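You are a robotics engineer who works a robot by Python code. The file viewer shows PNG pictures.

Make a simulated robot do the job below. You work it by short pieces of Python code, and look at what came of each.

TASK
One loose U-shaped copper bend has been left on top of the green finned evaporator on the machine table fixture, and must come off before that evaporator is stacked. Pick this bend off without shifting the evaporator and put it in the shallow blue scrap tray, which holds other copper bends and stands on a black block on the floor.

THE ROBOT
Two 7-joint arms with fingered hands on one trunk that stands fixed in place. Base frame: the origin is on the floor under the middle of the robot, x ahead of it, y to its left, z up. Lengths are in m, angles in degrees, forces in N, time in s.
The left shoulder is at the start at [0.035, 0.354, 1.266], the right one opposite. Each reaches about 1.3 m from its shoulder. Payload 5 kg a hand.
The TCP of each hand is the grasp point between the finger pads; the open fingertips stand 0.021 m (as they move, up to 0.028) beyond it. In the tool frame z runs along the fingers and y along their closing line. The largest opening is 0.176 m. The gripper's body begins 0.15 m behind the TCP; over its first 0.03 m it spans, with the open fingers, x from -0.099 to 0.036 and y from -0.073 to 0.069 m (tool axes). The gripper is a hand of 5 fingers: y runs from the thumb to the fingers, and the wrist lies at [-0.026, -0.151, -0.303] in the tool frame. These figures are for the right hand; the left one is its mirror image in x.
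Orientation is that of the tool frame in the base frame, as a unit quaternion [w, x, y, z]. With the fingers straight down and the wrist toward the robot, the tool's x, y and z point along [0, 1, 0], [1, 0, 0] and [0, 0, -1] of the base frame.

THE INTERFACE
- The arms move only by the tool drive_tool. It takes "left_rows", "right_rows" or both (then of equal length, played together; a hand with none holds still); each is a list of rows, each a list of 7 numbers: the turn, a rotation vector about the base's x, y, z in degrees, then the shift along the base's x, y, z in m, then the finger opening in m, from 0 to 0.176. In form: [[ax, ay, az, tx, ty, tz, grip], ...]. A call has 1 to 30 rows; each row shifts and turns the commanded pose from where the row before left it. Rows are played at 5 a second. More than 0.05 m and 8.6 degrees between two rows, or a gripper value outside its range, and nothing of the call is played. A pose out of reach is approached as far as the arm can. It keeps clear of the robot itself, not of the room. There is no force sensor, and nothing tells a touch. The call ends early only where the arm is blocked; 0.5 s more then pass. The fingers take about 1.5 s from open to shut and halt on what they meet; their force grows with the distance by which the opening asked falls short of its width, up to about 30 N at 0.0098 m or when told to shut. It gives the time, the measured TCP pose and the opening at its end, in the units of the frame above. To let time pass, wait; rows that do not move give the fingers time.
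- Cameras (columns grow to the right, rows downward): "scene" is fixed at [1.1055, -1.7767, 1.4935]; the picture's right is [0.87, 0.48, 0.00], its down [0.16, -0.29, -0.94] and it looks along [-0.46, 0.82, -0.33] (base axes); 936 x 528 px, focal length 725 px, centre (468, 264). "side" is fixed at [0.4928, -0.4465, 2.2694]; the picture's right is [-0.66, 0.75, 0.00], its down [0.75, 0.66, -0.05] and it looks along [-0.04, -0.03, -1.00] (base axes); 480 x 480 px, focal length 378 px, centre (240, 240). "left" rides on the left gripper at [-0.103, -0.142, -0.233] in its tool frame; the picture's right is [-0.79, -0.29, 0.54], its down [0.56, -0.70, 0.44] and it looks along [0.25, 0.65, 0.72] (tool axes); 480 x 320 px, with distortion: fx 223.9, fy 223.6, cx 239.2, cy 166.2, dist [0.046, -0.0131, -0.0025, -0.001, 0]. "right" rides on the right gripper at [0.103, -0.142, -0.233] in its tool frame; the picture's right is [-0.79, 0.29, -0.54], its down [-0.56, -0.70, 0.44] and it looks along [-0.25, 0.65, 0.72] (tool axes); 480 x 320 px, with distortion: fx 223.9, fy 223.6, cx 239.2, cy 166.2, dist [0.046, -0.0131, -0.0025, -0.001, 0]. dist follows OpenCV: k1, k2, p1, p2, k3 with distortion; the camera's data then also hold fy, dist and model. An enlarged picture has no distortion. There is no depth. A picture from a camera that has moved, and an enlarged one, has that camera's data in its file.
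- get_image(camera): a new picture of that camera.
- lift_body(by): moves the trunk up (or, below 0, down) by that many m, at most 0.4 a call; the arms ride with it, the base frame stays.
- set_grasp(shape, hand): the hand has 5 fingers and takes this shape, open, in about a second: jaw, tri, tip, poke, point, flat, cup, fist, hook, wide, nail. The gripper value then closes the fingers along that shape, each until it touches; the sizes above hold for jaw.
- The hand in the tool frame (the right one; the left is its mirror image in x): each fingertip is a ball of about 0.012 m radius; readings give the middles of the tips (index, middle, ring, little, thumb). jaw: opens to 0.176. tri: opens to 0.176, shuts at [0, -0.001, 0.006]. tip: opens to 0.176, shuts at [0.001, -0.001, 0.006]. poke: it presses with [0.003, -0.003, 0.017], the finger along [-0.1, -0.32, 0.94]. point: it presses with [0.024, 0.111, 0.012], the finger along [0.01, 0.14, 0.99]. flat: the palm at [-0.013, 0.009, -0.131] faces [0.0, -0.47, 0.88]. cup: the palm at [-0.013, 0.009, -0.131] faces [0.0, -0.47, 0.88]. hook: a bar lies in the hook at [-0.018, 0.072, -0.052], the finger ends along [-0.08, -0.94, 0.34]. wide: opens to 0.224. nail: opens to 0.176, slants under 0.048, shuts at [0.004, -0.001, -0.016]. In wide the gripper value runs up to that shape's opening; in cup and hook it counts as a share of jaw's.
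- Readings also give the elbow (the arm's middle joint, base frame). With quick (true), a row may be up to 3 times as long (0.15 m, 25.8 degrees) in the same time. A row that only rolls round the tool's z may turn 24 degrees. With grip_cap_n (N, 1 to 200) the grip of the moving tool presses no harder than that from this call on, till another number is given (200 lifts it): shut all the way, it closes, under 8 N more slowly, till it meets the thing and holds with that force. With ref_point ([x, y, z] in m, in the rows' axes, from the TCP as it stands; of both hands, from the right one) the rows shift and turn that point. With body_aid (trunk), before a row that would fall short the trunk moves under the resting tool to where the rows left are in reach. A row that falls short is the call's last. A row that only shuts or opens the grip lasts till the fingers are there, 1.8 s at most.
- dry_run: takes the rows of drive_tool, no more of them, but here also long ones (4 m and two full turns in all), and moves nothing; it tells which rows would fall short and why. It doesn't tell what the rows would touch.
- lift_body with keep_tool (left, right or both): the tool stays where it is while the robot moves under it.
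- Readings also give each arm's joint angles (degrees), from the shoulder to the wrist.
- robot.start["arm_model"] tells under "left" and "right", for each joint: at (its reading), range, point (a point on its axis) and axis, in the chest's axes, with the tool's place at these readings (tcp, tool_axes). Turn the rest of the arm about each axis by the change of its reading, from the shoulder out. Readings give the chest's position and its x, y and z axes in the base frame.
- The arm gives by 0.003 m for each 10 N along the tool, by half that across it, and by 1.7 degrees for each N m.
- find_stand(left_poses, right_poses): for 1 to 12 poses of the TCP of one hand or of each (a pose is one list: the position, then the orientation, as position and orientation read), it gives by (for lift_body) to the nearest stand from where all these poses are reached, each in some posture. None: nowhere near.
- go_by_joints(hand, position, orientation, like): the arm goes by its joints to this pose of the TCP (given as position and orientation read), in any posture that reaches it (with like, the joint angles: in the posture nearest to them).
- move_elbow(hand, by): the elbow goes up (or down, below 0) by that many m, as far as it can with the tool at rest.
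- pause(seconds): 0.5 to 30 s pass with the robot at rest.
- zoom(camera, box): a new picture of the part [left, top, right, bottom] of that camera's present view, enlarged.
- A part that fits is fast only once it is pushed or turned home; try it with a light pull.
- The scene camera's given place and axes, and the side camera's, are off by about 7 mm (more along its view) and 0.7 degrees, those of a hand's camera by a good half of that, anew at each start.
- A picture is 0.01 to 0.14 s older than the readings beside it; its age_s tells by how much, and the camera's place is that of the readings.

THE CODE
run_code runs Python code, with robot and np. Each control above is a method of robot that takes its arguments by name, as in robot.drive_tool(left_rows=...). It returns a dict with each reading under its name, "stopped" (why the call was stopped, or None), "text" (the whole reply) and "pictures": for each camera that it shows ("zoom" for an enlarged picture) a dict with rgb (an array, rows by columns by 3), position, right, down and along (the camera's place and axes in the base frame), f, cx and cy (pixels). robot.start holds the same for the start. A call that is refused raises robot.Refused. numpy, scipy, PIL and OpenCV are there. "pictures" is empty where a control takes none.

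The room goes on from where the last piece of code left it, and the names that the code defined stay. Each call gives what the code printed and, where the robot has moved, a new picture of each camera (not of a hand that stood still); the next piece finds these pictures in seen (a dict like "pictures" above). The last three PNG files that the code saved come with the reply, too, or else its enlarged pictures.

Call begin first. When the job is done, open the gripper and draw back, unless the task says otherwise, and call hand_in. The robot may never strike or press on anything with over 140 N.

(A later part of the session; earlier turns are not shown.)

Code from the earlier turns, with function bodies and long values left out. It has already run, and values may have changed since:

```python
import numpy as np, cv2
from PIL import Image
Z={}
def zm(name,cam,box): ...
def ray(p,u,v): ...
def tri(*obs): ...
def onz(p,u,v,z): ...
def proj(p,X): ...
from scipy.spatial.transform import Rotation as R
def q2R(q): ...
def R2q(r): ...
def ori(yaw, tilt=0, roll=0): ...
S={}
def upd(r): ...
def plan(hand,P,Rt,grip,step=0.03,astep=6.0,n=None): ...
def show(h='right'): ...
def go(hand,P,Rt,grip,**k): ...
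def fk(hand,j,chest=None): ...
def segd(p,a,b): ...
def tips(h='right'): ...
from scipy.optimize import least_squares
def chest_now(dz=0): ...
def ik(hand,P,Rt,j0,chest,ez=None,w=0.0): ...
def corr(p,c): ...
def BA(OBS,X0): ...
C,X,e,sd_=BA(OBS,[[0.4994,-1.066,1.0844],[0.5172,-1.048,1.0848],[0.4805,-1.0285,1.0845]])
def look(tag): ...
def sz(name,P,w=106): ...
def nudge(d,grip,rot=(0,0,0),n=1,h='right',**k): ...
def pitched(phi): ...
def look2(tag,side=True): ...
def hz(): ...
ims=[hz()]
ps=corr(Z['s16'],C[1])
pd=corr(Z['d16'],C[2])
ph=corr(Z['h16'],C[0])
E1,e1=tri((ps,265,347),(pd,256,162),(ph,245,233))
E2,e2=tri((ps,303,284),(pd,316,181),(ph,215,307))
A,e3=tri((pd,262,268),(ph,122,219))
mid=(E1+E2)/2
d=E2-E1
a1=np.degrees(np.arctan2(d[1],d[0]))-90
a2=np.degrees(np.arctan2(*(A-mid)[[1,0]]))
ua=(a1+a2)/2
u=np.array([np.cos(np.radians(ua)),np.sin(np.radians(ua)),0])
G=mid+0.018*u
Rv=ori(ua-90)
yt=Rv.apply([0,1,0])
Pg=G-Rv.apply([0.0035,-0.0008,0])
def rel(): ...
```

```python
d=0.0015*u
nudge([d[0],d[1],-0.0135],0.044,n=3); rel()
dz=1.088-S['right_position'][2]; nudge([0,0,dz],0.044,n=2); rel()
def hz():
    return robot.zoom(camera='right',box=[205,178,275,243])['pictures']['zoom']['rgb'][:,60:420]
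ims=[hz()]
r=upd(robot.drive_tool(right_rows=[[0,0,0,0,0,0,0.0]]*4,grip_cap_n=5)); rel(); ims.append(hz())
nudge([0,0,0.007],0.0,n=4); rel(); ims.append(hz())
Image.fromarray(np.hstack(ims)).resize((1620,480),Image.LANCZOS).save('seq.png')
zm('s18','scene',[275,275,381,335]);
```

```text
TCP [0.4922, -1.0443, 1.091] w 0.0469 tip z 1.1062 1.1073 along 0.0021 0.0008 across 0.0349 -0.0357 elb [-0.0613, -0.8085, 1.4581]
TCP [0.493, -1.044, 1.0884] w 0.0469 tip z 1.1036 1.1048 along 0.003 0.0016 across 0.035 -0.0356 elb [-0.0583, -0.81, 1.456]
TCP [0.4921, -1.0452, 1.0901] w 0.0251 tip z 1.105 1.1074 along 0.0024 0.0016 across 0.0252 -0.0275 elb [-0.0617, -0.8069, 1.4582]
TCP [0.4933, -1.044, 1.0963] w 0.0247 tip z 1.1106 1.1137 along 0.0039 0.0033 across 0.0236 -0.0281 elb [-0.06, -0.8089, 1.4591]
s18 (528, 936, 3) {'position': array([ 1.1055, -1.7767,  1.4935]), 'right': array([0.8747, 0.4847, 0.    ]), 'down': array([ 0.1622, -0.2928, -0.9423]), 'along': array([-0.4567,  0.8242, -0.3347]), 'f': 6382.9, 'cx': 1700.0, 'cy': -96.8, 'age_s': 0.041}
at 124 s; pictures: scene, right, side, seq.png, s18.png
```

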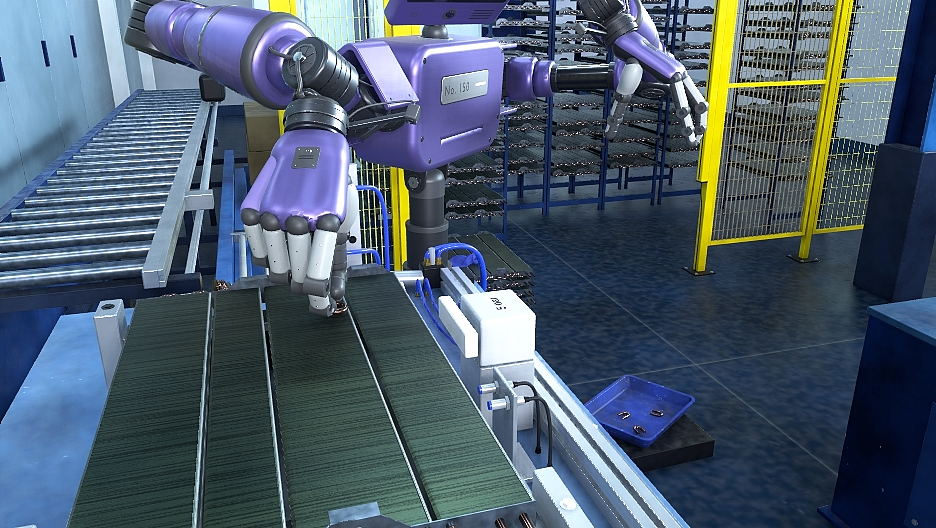

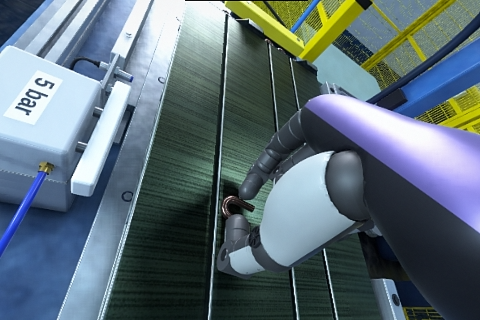

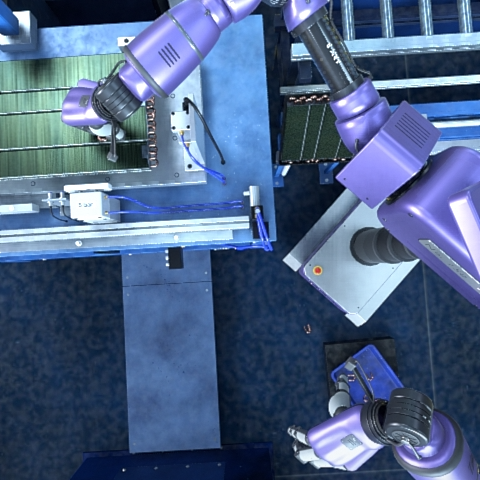

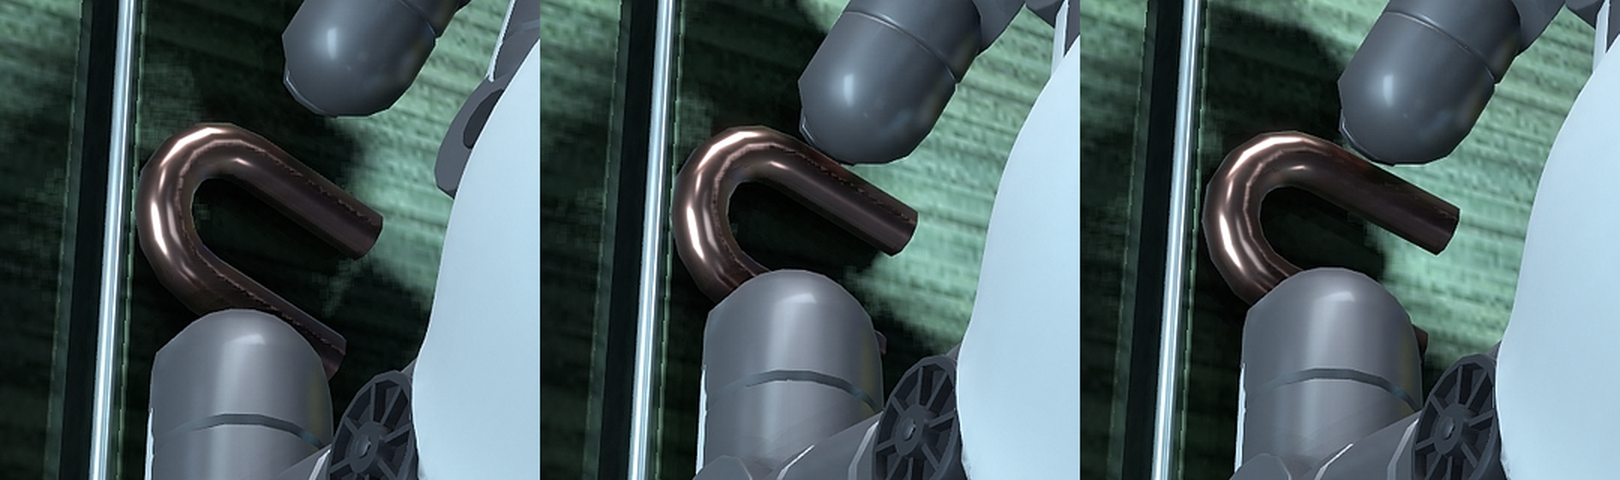

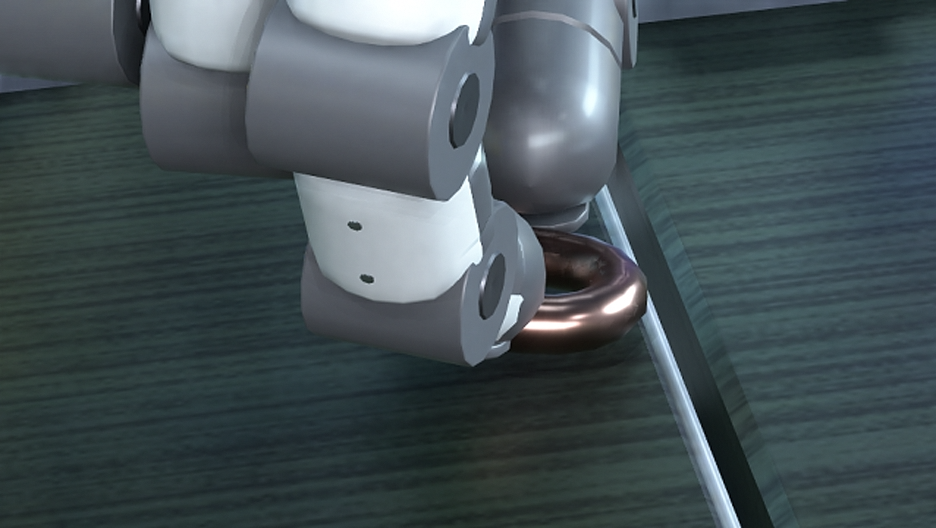

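```python
nudge([-0.016,-0.016,0.001],0.0,n=6); rel()
for k in range(2):
    nudge([0,0,0],0.0,rot=(0,0,-32),n=10); show()
T=tips(); sz('s19',(T[0]+T[4])/2-[0,0,0.01]); p=corr(Z['s19'],C[1]); print(proj(p,T[0]),proj(p,T[4]))
Image.fromarray(hz()).resize((720,640),Image.LANCZOS).save('hh.png')
```

```text
TCP [0.4761, -1.0612, 1.0958] w 0.0247 tip z 1.1102 1.1131 along -0.0188 -0.0198 across 0.0317 -0.02 elb [-0.0715, -0.8043, 1.461]
stopped None t 129.6 right [0.4767, -1.061, 1.0964] q [0.0, 0.998, -0.055, -0.001] w 0.0242 
 j [25.1, 113.4, -29.3, 94.8, 73.9, -83.6, 94.4] elb [-0.0047, -0.8177, 1.4497] chest [0.0318, 0.0006, 1.2702] [0.9975, 0.0, -0.0705] 
 tips [0.0042, 0.0233, -0.0144] [0.0037, -0.0284, -0.0173]
stopped None t 132.2 right [0.4787, -1.0604, 1.0965] q [0.002, 0.946, -0.323, -0.004] w 0.0242 
 j [-0.6, 109.2, -3.2, 82.6, 77.6, -103.5, 117.2] elb [0.0815, -0.8274, 1.4335] chest [0.0321, -0.0009, 1.272] [0.9975, 0.0, -0.0703] 
 tips [0.0042, 0.0233, -0.0144] [0.0037, -0.0284, -0.0173]
s19 (528, 936, 3) {'position': array([ 1.1055, -1.7767,  1.4935]), 'right': array([0.8747, 0.4847, 0.    ]), 'down': array([ 0.1622, -0.2928, -0.9423]), 'along': array([-0.4567,  0.8242, -0.3347]), 'f': 6404.3, 'cx': 1811.0, 'cy': -119.2, 'age_s': 0.026}
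[298.1163 238.1094] [625.7931 171.964 ]
at 132 s; pictures: scene, right, side, s19.png, hh.png
```

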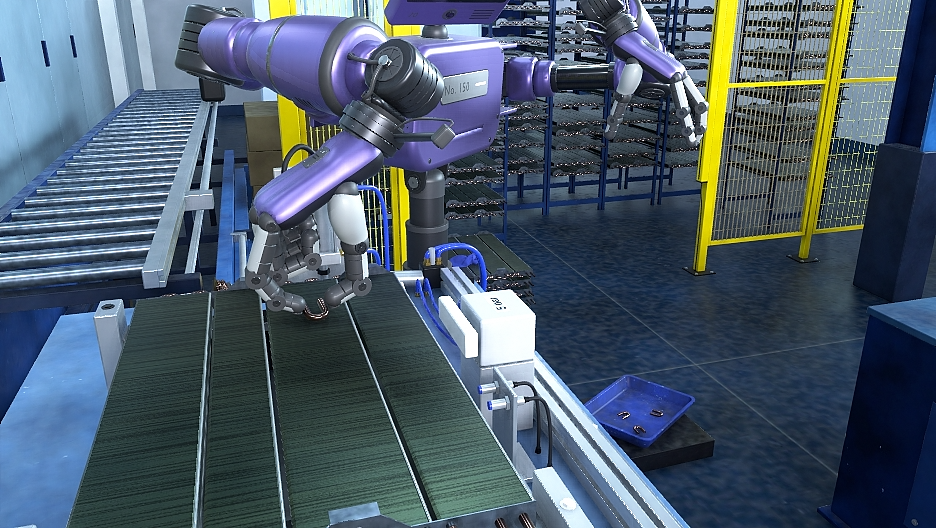

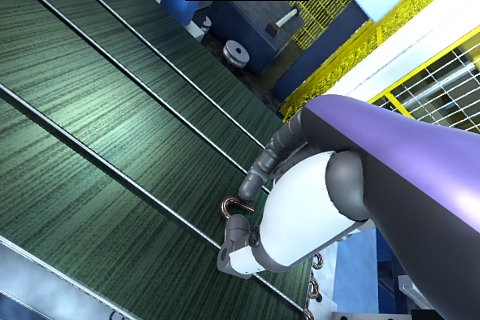

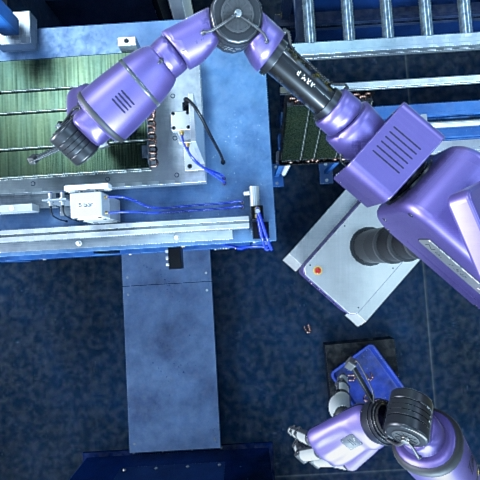

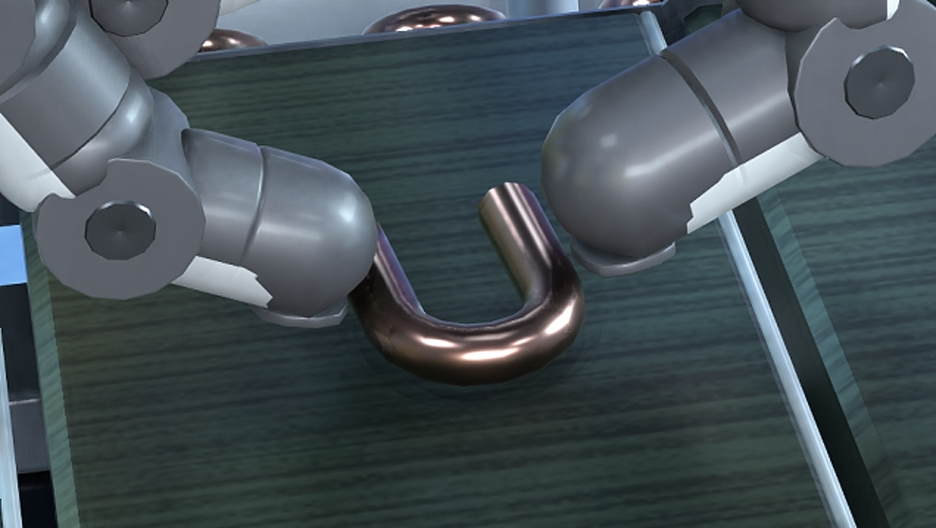

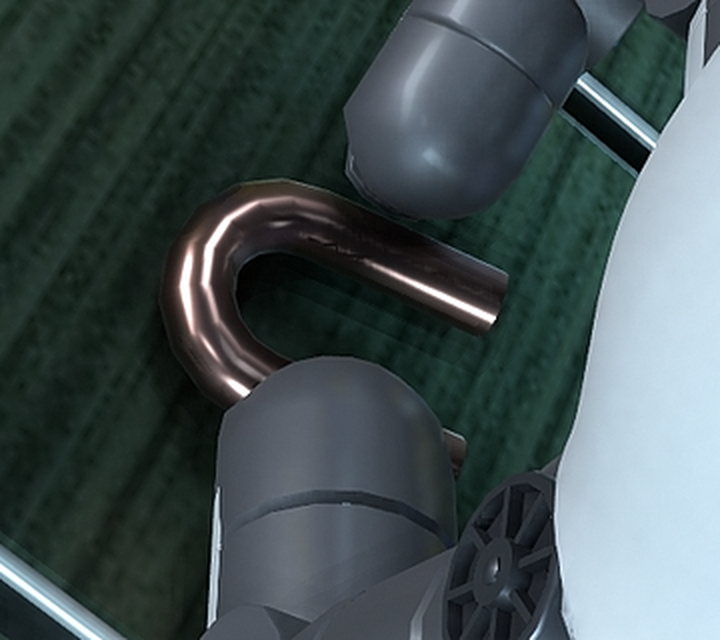

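```python
zm('e1','side',[10,0,170,160]); zm('e2','scene',[20,270,300,428]);
```

```text
e1 (480, 480, 3) {'position': array([ 0.4928, -0.4465,  2.2694]), 'right': array([-0.6644,  0.7474,  0.    ]), 'down': array([ 0.7464,  0.6635, -0.0518]), 'along': array([-0.0387, -0.0344, -0.9987]), 'f': 1134.1, 'cx': 690.0, 'cy': 720.0, 'age_s': 0.038}
e2 (528, 936, 3) {'position': array([ 1.1055, -1.7767,  1.4935]), 'right': array([0.8747, 0.4847, 0.    ]), 'down': array([ 0.1622, -0.2928, -0.9423]), 'along': array([-0.4567,  0.8242, -0.3347]), 'f': 2423.9, 'cx': 1497.3, 'cy': -20.1, 'age_s': 0.026}
at 132 s; pictures: e1.png, e2.png
```

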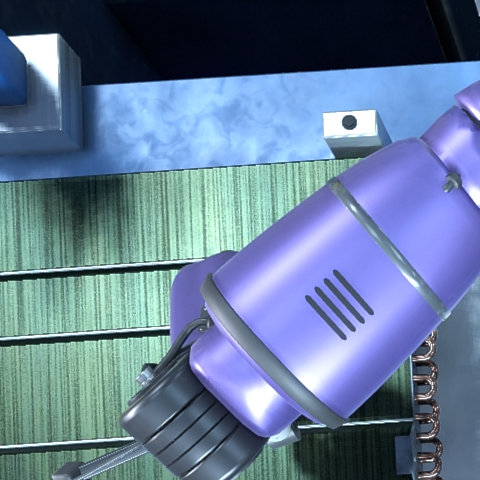

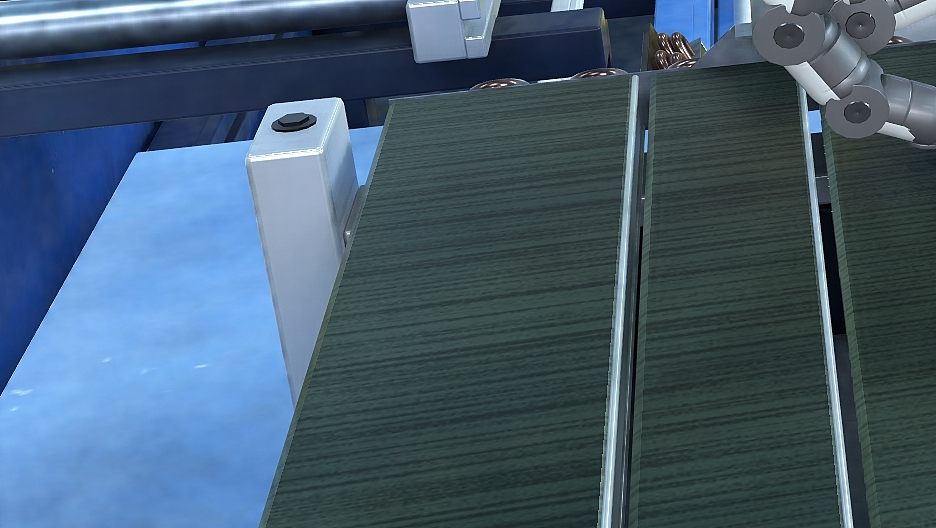

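```python
pe=corr(Z['e2'],C[1]); pd=corr(Z['e1'],C[2])
ZS=1.0877
ed=[onz(pe,394,100,ZS),onz(pe,268,528,ZS)]; print(ed,[onz(pd,0,182,ZS),onz(pd,330,160,ZS)])
el=(ed[1]-ed[0]); el/=np.linalg.norm(el); en=np.array([el[1],-el[0],0]); print('along',el,np.degrees(np.arctan2(el[1],el[0])),'outward',en)
def ec(P): P=np.array(P); return np.array([(P-ed[0])@el,(P-ed[0])@en,P[2]])
print('edge by side',ec(onz(pd,0,182,ZS)),ec(onz(pd,330,160,ZS)))
post=tri((pe,294,122),(pd,349,122)); print('post',post,ec(post[0]),ec(onz(pd,323,137,post[0][2])))
print('pillar base',[ec(onz(pd,58,122,z)) for z in (1.0,1.1)],'pillar',[ec(onz(pd,25,105,z)) for z in (1.0,1.1)])
print('seams',ec(onz(pe,634,80,ZS)),ec(onz(pe,605,528,ZS)),ec(onz(pe,843,528,ZS)),'hand',ec(S['right_position']))
```

```text
[array([ 0.2139, -1.1387,  1.0877]), array([ 0.4733, -1.3888,  1.0877])] [array([ 0.5205, -1.4372,  1.0877]), array([ 0.2649, -1.1874,  1.0877])]
along [ 0.7198 -0.6942  0.    ] -43.96613360539999 outward [-0.6942 -0.7198  0.    ]
edge by side [0.4279 0.002  1.0877] [ 0.0705 -0.0003  1.0877]
post (array([ 0.2232, -1.1932,  1.0993]), [np.float64(0.00026772236184932293), np.float64(0.0002677223618490513)]) [0.0445 0.0328 1.0993] [0.0732 0.0187 1.0993]
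pillar base [array([0.4096, 0.1196, 1.    ]), array([0.3558, 0.0561, 1.1   ])] pillar [array([0.4471, 0.1428, 1.    ]), array([0.3904, 0.0775, 1.1   ])]
seams [ 0.0059 -0.1     1.0877] [ 0.3908 -0.0982  1.0877] [ 0.4123 -0.1676  1.0877] hand [ 0.1363 -0.2402  1.0965]
at 132 s; pictures: none, as the robot has not moved
```

```python
def yaw_now(h='right'):
    y=q2R(S[h+'_orientation']).apply([0,1,0]); return np.degrees(np.arctan2(y[1],y[0]))
ims=[]
dy=-44-yaw_now()
for k in range(2):
    d=0.027*el; nudge(d,0.0,rot=(0,0,dy/2),n=14); show()
ims.append(hz())
for k in range(2):
    if S['right_width']<0.02: break
    nudge(0.095*en,0.0,n=16); print(ec(S['right_position']),S['right_width'],S['right_elbow']); ims.append(hz())
Image.fromarray(np.hstack(ims)).resize((540*len(ims),480),Image.LANCZOS).save('seq.png')
```

```text
stopped None t 135.8 right [0.4963, -1.0777, 1.0962] q [0.0, 1.0, 0.029, -0.001] w 0.0242 
 j [27.6, 112.0, -30.9, 92.5, 72.9, -77.7, 83.9] elb [-0.0071, -0.8224, 1.4386] chest [0.0317, -0.0009, 1.272] [0.9976, 0.0, -0.07] 
 tips [0.0042, 0.0233, -0.0144] [0.0037, -0.0284, -0.0173]
stopped None t 139.5 right [0.5161, -1.0976, 1.0971] q [0.004, 0.923, 0.384, 0.001] w 0.0242 
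 j [41.9, 113.3, -45.8, 87.2, 88.8, -52.7, 33.0] elb [-0.055, -0.8246, 1.4208] chest [0.0319, -0.001, 1.272] [0.9975, 0.0, -0.0701] 
 tips [0.0042, 0.0233, -0.0144] [0.0037, -0.0284, -0.0173]
[ 0.1883 -0.1438  1.0977] 0.0242 [-0.0796, -0.8164, 1.4156]
[ 0.1898 -0.0501  1.0971] 0.0242 [-0.0894, -0.8209, 1.3994]
at 147 s; pictures: scene, right, side, seq.png
```

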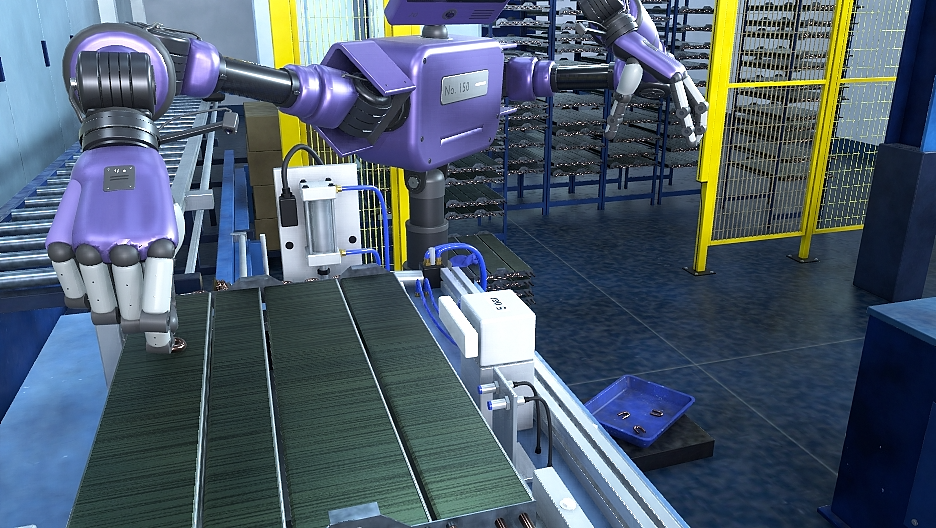

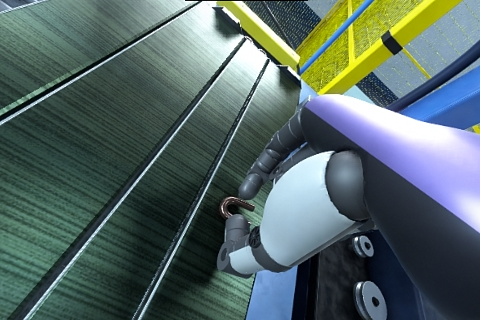

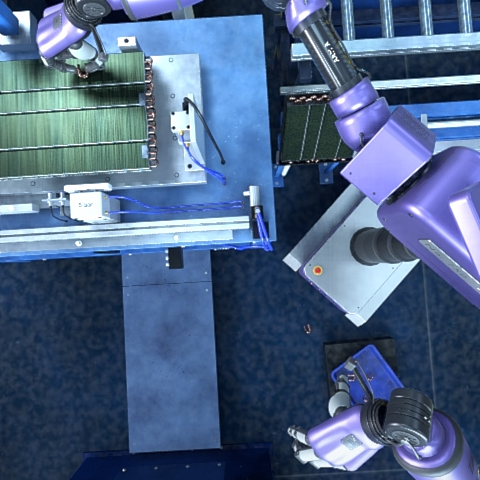

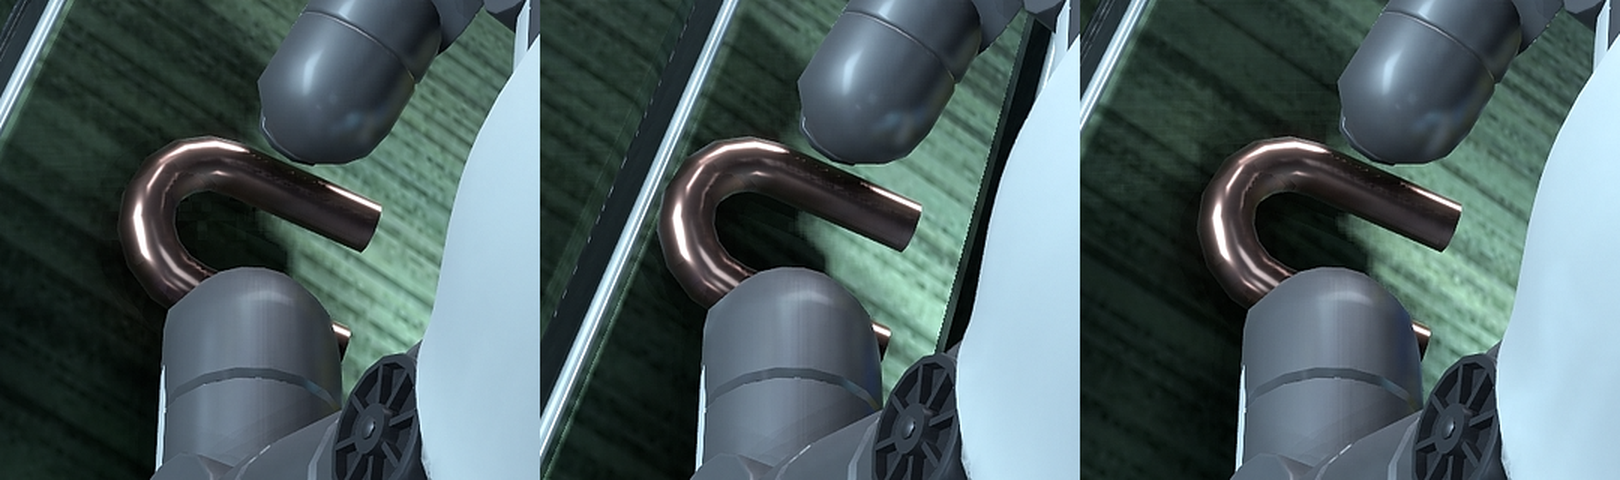

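```python
ims=[hz()]
nudge(-0.17*en+np.array([0,0,0.012]),0.0,n=10); print(ec(S['right_position']),S['right_width']); ims.append(hz())
def shake(vs,rots=None):
    rows=[]
    for i,v in enumerate(vs):
        rr=[0,0,0] if rots is None else rots[i]
        rows.append([*map(float,rr),*map(float,v),0.0])
    upd(robot.drive_tool(right_rows=rows+[[0,0,0,0,0,0,0.0]])); print(ec(S['right_position']),S['right_width'],S['right_fingertips'][0],S['right_fingertips'][4])
zv=np.array([0,0,1.])
if S['right_width']>0.02:
    shake([0.03*el,0.03*el,-0.03*el,-0.03*el]*2+[0.02*en,-0.02*en,-0.02*en,0.02*en]*2+[0.012*zv,-0.012*zv]*4); ims.append(hz())
Image.fromarray(np.hstack(ims)).resize((540*len(ims),480),Image.LANCZOS).save('seq.png')
```

```text
[ 0.1894 -0.2182  1.1069] 0.0242
[ 0.1902 -0.2177  1.1087] 0.0241 [0.0042, 0.0233, -0.0144] [0.0029, -0.0281, -0.0167]
at 155 s; pictures: scene, right, side, seq.png
```

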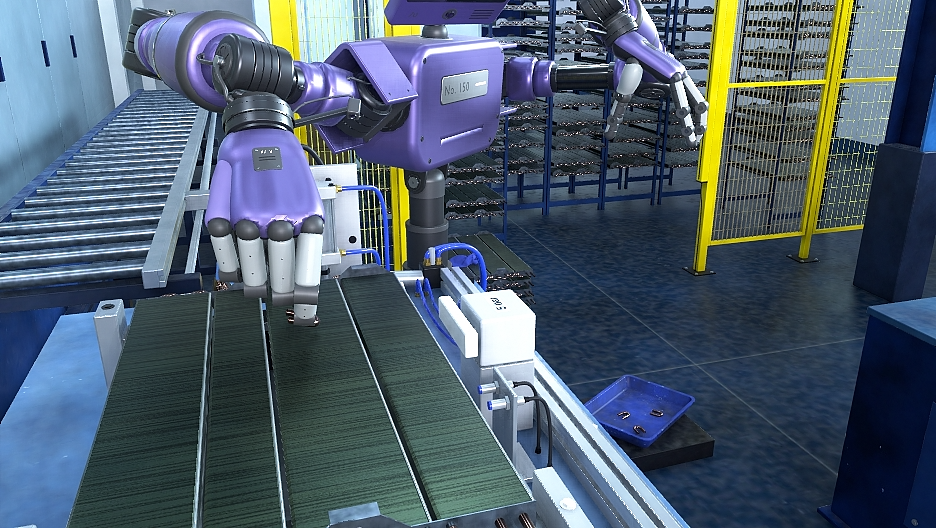

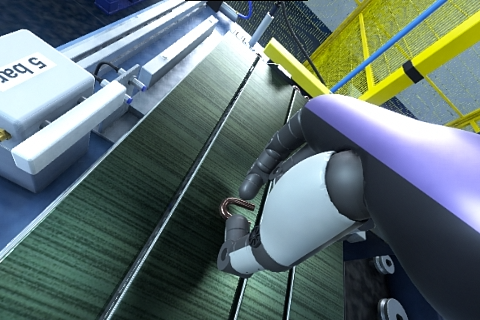

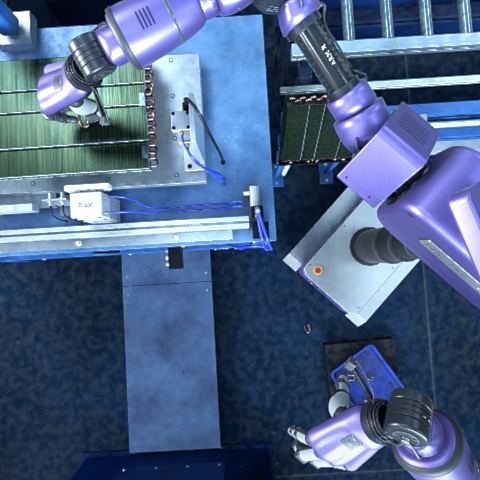

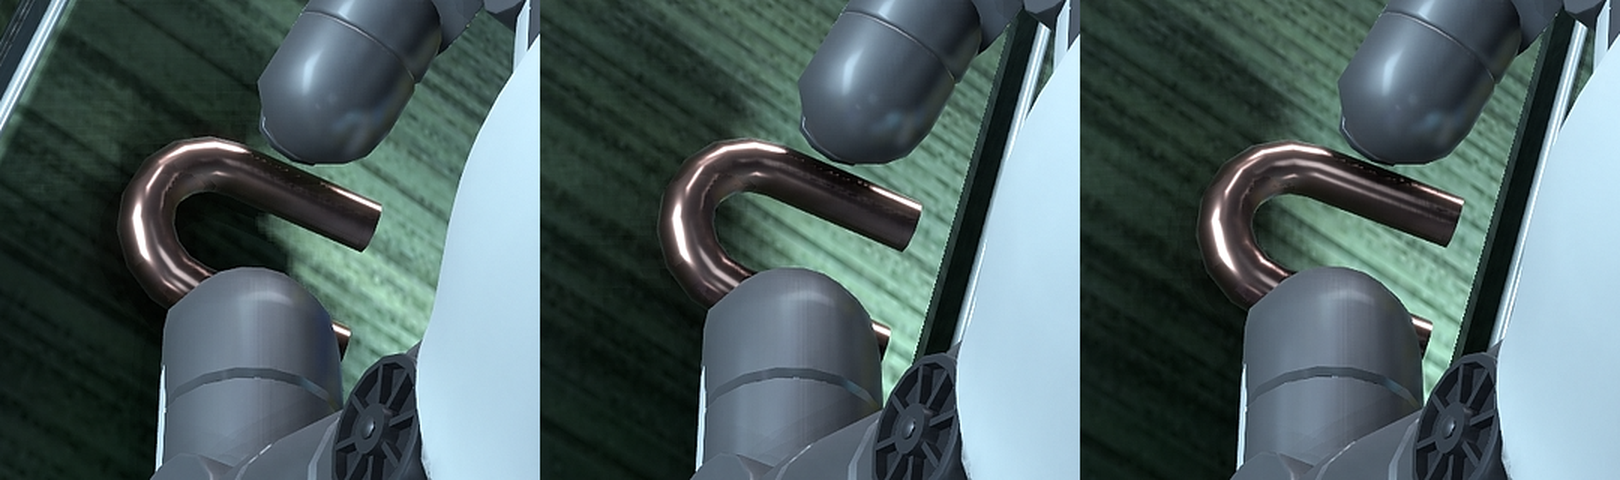

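```python
nudge([0,0,0],0.0,rot=(0,0,-45),n=15); show()
T=tips(); m=(T[0]+T[4])/2-[0,0,0.012]; sz('s20',m)
uu,vv=proj(corr(robot.start['pictures']['side'],C[2]),m); zm('d20','side',[float(uu-30),float(vv-30),float(uu+30),float(vv+30)])
zm('h20','right',[205,178,275,243]); print(T[0],T[4])
```

```text
stopped None t 159.0 right [0.5037, -1.1128, 1.1102] q [0.002, 1.0, 0.005, -0.004] w 0.0241 
 j [21.5, 110.7, -24.6, 85.6, 73.2, -79.1, 81.7] elb [0.0155, -0.8276, 1.4326] chest [0.0334, 0.001, 1.2692] [0.9975, 0.0001, -0.0708] 
 tips [0.0042, 0.0233, -0.0144] [0.0029, -0.0281, -0.0167]
s20 (528, 936, 3) {'position': array([ 1.1055, -1.7767,  1.4935]), 'right': array([0.8747, 0.4847, 0.    ]), 'down': array([ 0.1622, -0.2928, -0.9423]), 'along': array([-0.4567,  0.8242, -0.3347]), 'f': 6404.3, 'cx': 1907.2, 'cy': -192.5, 'age_s': 0.031}
d20 (480, 480, 3) {'position': array([ 0.4928, -0.4465,  2.2694]), 'right': array([-0.6644,  0.7474,  0.    ]), 'down': array([ 0.7464,  0.6635, -0.0518]), 'along': array([-0.0387, -0.0344, -0.9987]), 'f': 3024.2, 'cx': 1497.6, 'cy': 1192.8, 'age_s': 0.043}
h20 (320, 480, 3) {'position': array([ 0.6059, -0.9685,  1.342 ]), 'right': array([-0.7854, -0.292 ,  0.5458]), 'down': array([-0.5658,  0.6962, -0.4418]), 'along': array([-0.251 , -0.6557, -0.7121]), 'f': 1103.9, 'cx': 235.9, 'cy': -58.3, 'age_s': 0.035}
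[ 0.5082 -1.136   1.1247] [ 0.5065 -1.0846  1.1268]
at 159 s; pictures: scene, right, side, s20.png, d20.png, h20.png
```

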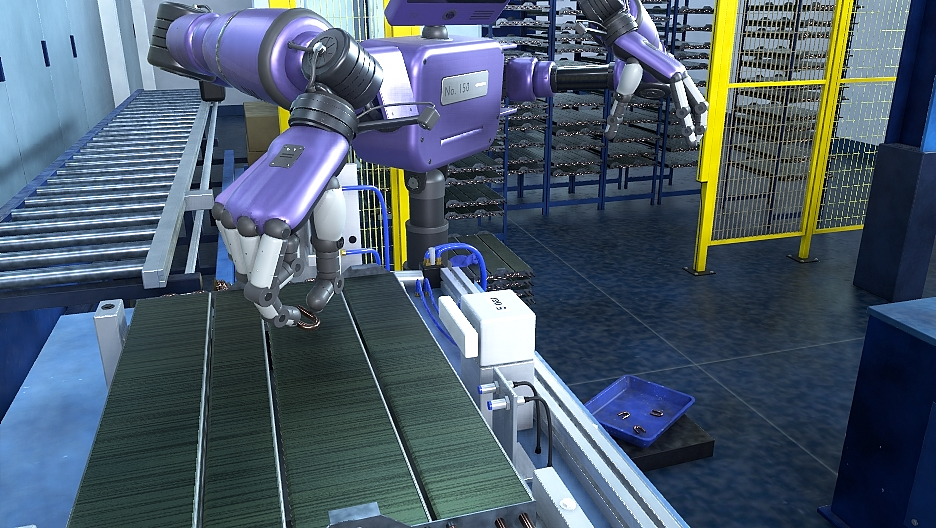

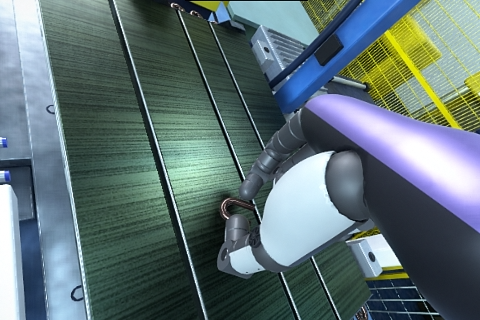

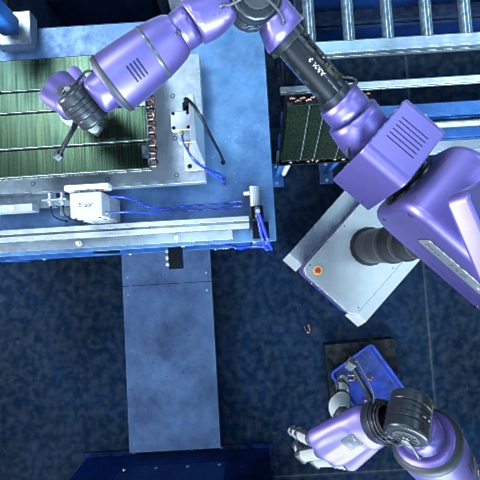

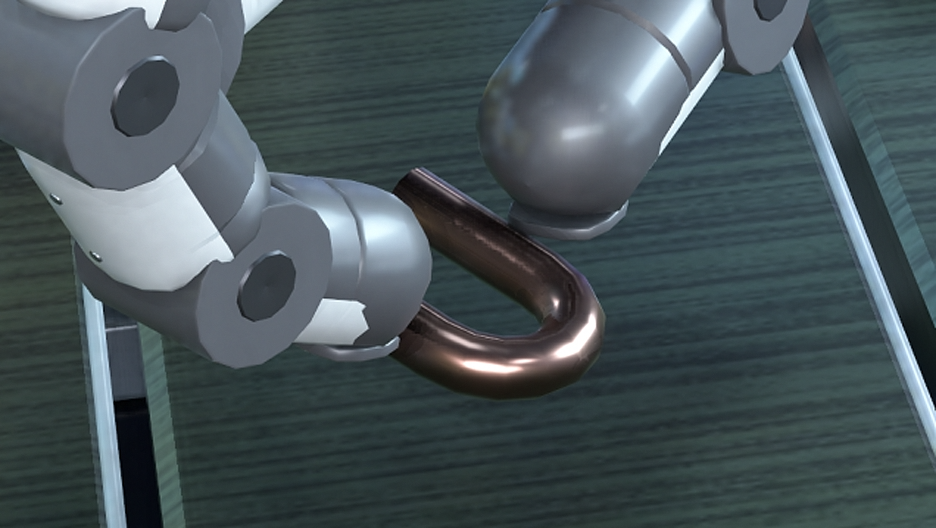

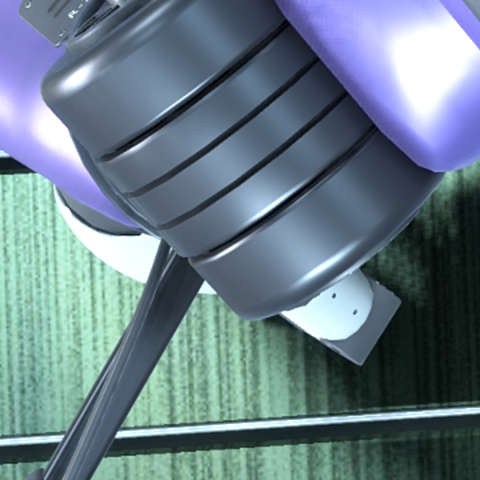

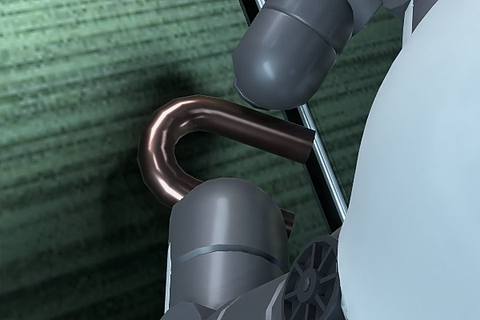

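```python
LS,RA=0.0263,0.0127
def cl(n=200):
    t=np.linspace(0,1,n//3); a=np.linspace(0,np.pi,n//3)
    return np.vstack([np.c_[t*LS,RA+0*t,0*t],np.c_[LS+RA*np.sin(a),RA*np.cos(a),0*a],np.c_[(1-t)*LS,-RA+0*t,0*t]])
CLM=cl(600)
def projm(p,X):
    d=X-p['position']; z=d@p['along']; return np.c_[p['cx']+p['f']*(d@p['right'])/z,p['cy']+p['f']*(d@p['down'])/z]
def fitb(obs,ends,x0):
    Rr=q2R(S['right_orientation']); P=np.array(S['right_position'])
    def W(x,Q): return P+Rr.apply(x[:3]+R.from_rotvec(x[3:]).apply(Q))
    def f(x):
        e=[]
        for p,pts,s in obs:
            U=projm(p,W(x,CLM))
            for q in pts:
                dd=np.linalg.norm(U-q,axis=1); i=min(max(dd.argmin(),1),len(U)-2); t=U[i+1]-U[i-1]; t/=np.linalg.norm(t)+1e-9
                e.append((t[0]*(q[1]-U[i][1])-t[1]*(q[0]-U[i][0]))/s)
        for p,sg,q,s in ends: e+=list((projm(p,W(x,np.array([[0,sg*RA,0]])))[0]-q)/s)
        return e
    r=least_squares(f,x0,x_scale=[.001]*3+[.03]*3); return r.x,np.array(r.fun)
ps=corr(Z['s20'],C[1]); ph=corr(Z['h20'],C[0])
x,e=fitb([(ps,[(480,238),(540,280),(575,325),(550,362),(500,369),(450,352),(415,330)],5),(ph,[(260,130),(215,115),(185,113),(160,135),(158,165),(175,188)],2)],
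 [(ps,-1,(408,186),5),(ph,1,(311,147),2),(ph,-1,(290,222),4)],[-0.016,0,0,0,0,0])
print(x[:3],np.degrees(x[3:]),e.round(1))
Rb=R.from_rotvec(x[3:])
for k in (0,4): print(Rb.inv().apply(np.array(S['right_fingertips'][k])-x[:3]), Rb.inv().apply(np.array(S['right_fingertips'][k])+[0,-0.0078 if k==0 else 0.0085,0.013 if k==0 else 0.0135]-x[:3]))
```

```text
[-0.0167 -0.0008 -0.0078] [  1.0504 -23.7648  -1.0078] [-0.4 -0.2  1.   0.8  0.3 -0.5 -0.4 -0.3 -0.3  0.4 -0.5 -0.3 -0.  -0.2
 -0.5 -0.7 -0.5 -0.6  1.7]
[ 0.016   0.0243 -0.0148] [ 0.0214  0.0167 -0.0028]
[ 0.015  -0.0272 -0.0157] [ 0.0202 -0.0184 -0.0034]
at 159 s; pictures: none, as the robot has not moved
```

```python
nudge([0,0,-0.004],0.0,rot=(0,0,-44-yaw_now()),n=15); print(ec(S['right_position']),S['right_width'],yaw_now())
nudge(0.175*en,0.0,n=24); print(ec(S['right_position']),S['right_width'])
ims=[hz()]
dz=1.0945-S['right_position'][2]
nudge([0,0,dz]+0.002*en,0.0,n=8); print(ec(S['right_position']),S['right_width']); ims.append(hz())
nudge([0,0,-0.003],0.0,n=4); print(ec(S['right_position']),S['right_width']); ims.append(hz())
Image.fromarray(np.hstack(ims)).resize((540*len(ims),480),Image.LANCZOS).save('seq.png')
T=tips(); m=(T[0]+T[4])/2-[0,0,0.012]; sz('s21',m)
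def dzm(name,m,w=30):
    uu,vv=proj(corr(robot.start['pictures']['side'],C[2]),m); return zm(name,'side',[float(uu-w),float(vv-w),float(uu+w),float(vv+w)])
dzm('d21',m);
```

```text
[ 0.1908 -0.2189  1.1053] 0.0241 -44.30931035610706
[ 0.1873 -0.0448  1.1054] 0.0241
[ 0.1896 -0.0433  1.093 ] 0.0241
[ 0.1878 -0.042   1.0909] 0.0242
s21 (528, 936, 3) {'position': array([ 1.1055, -1.7767,  1.4935]), 'right': array([0.8747, 0.4847, 0.    ]), 'down': array([ 0.1622, -0.2928, -0.9423]), 'along': array([-0.4567,  0.8242, -0.3347]), 'f': 6404.3, 'cx': 3182.2, 'cy': -447.7, 'age_s': 0.033}
d21 (480, 480, 3) {'position': array([ 0.4928, -0.4465,  2.2694]), 'right': array([-0.6644,  0.7474,  0.    ]), 'down': array([ 0.7464,  0.6635, -0.0518]), 'along': array([-0.0387, -0.0344, -0.9987]), 'f': 3024.2, 'cx': 1484.0, 'cy': 1612.0, 'age_s': 0.045}
at 172 s; pictures: scene, right, side, seq.png, s21.png, d21.png
```

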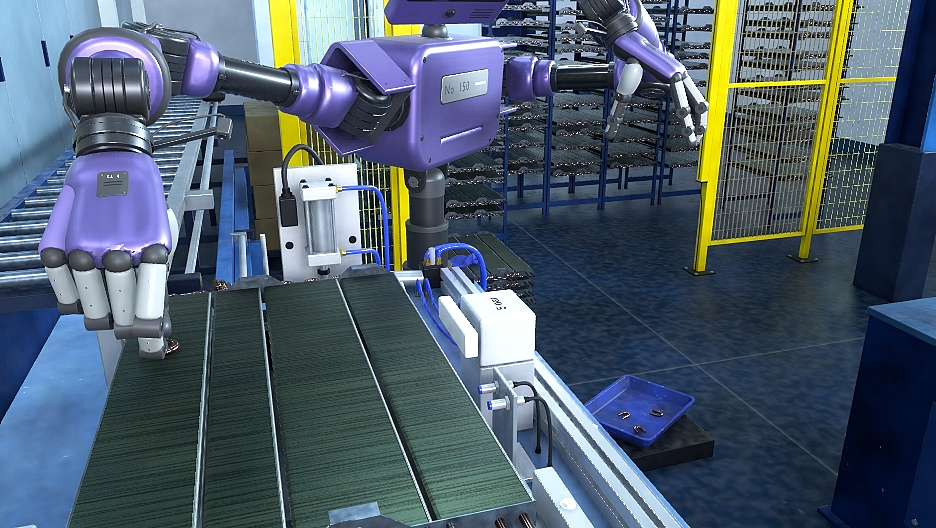

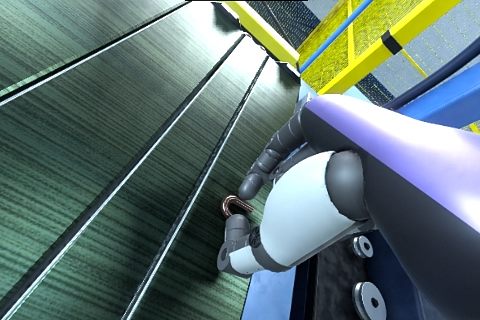

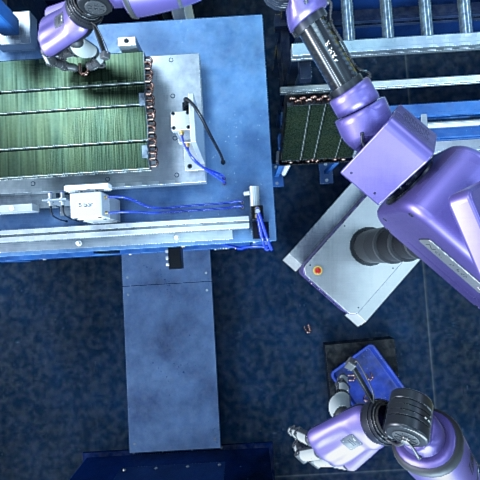

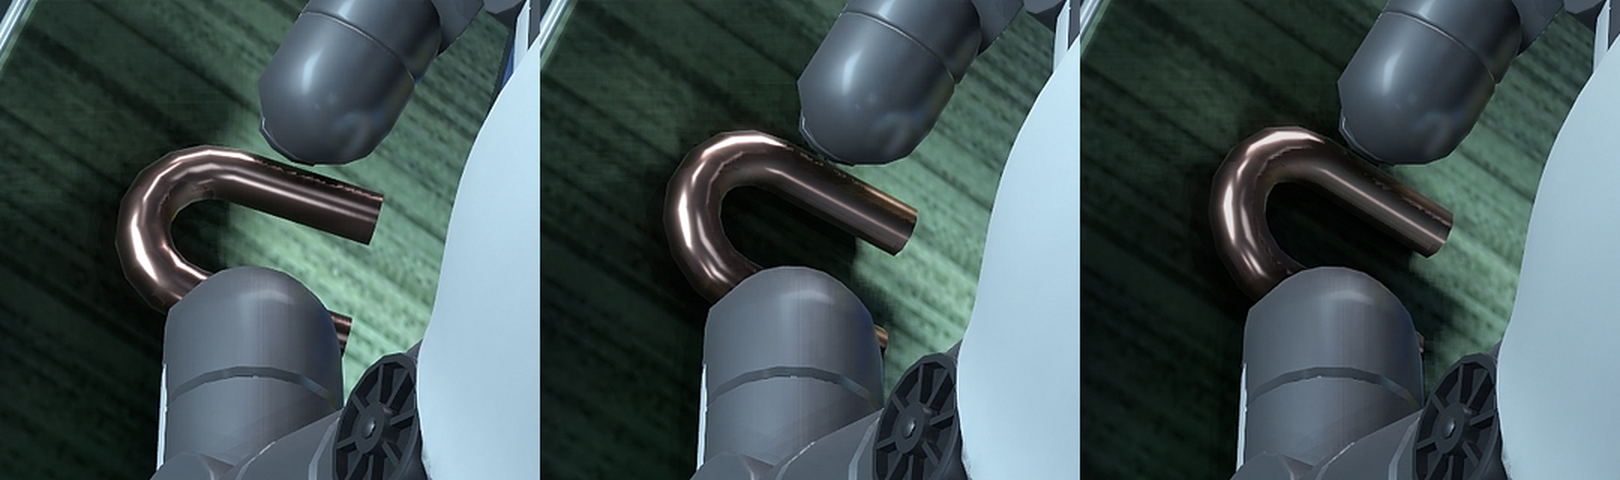

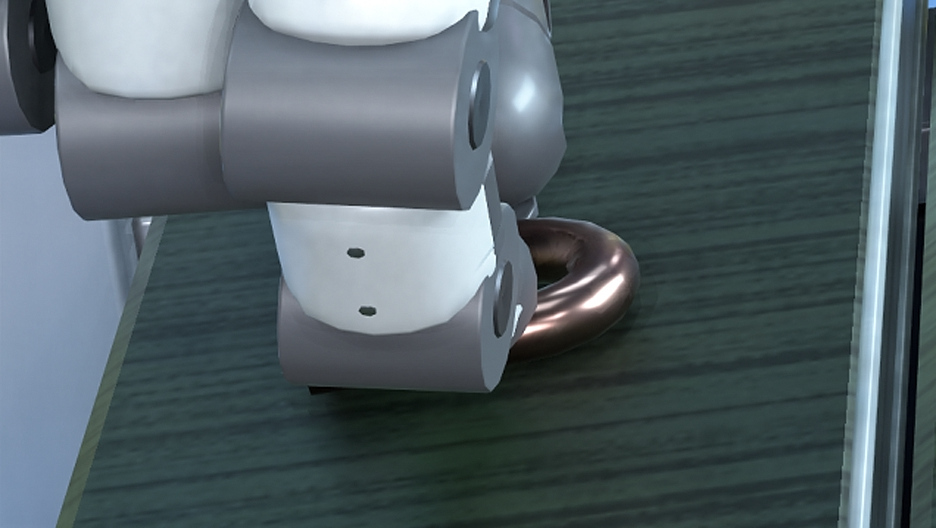

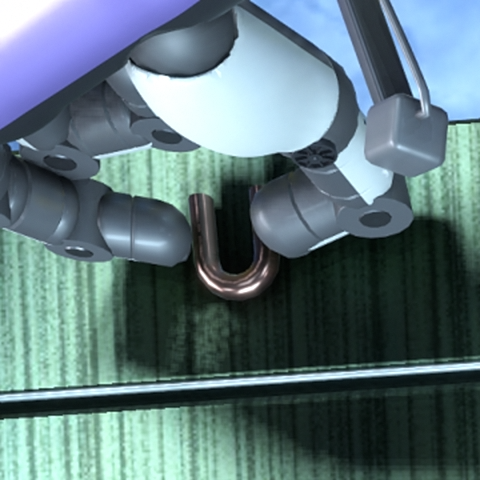

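```python
pd=corr(Z['d21'],C[2]); ps=corr(Z['s21'],C[1])
print('A end',ec(onz(pd,201,195,1.0925)),'apex c',ec(onz(pd,238,288,1.0925)),'edge',ec(onz(pd,465,122,ZS)))
print('scene apex outer',ec(onz(ps,640,280,1.0925)),'edge top',ec(onz(ps,72,528,ZS)),ec(onz(ps,163,218,ZS)),'silh',ec(onz(ps,56,528,ZS)),ec(onz(ps,56,528,ZS-0.004)))
nA=ec(onz(pd,201,195,1.0925))[1]
nudge((0.012-nA)*en+np.array([0,0,0.0015]),0.0,n=12); print(ec(S['right_position']),S['right_width'])
T=tips(); m=(T[0]+T[4])/2-[0,0,0.012]; sz('s22',m); dzm('d22',m);
Image.fromarray(hz()).resize((720,640),Image.LANCZOS).save('hh.png')
```

```text
A end [ 0.2008 -0.0249  1.0925] apex c [ 0.1879 -0.0643  1.0925] edge [0.0945 0.0001 1.0877]
scene apex outer [ 0.1936 -0.0686  1.0925] edge top [0.2403 0.0002 1.0877] [0.1405 0.0002 1.0877] silh [0.2397 0.0022 1.0877] [0.2313 0.0038 1.0837]
[ 0.189  -0.0058  1.0894] 0.0242
s22 (528, 936, 3) {'position': array([ 1.1055, -1.7767,  1.4935]), 'right': array([0.8747, 0.4847, 0.    ]), 'down': array([ 0.1622, -0.2928, -0.9423]), 'along': array([-0.4567,  0.8242, -0.3347]), 'f': 6404.3, 'cx': 3457.6, 'cy': -494.4, 'age_s': 0.017}
d22 (480, 480, 3) {'position': array([ 0.4928, -0.4465,  2.2694]), 'right': array([-0.6644,  0.7474,  0.    ]), 'down': array([ 0.7464,  0.6635, -0.0518]), 'along': array([-0.0387, -0.0344, -0.9987]), 'f': 3024.2, 'cx': 1489.6, 'cy': 1696.8, 'age_s': 0.029}
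at 175 s; pictures: scene, right, side, s22.png, d22.png, hh.png
```

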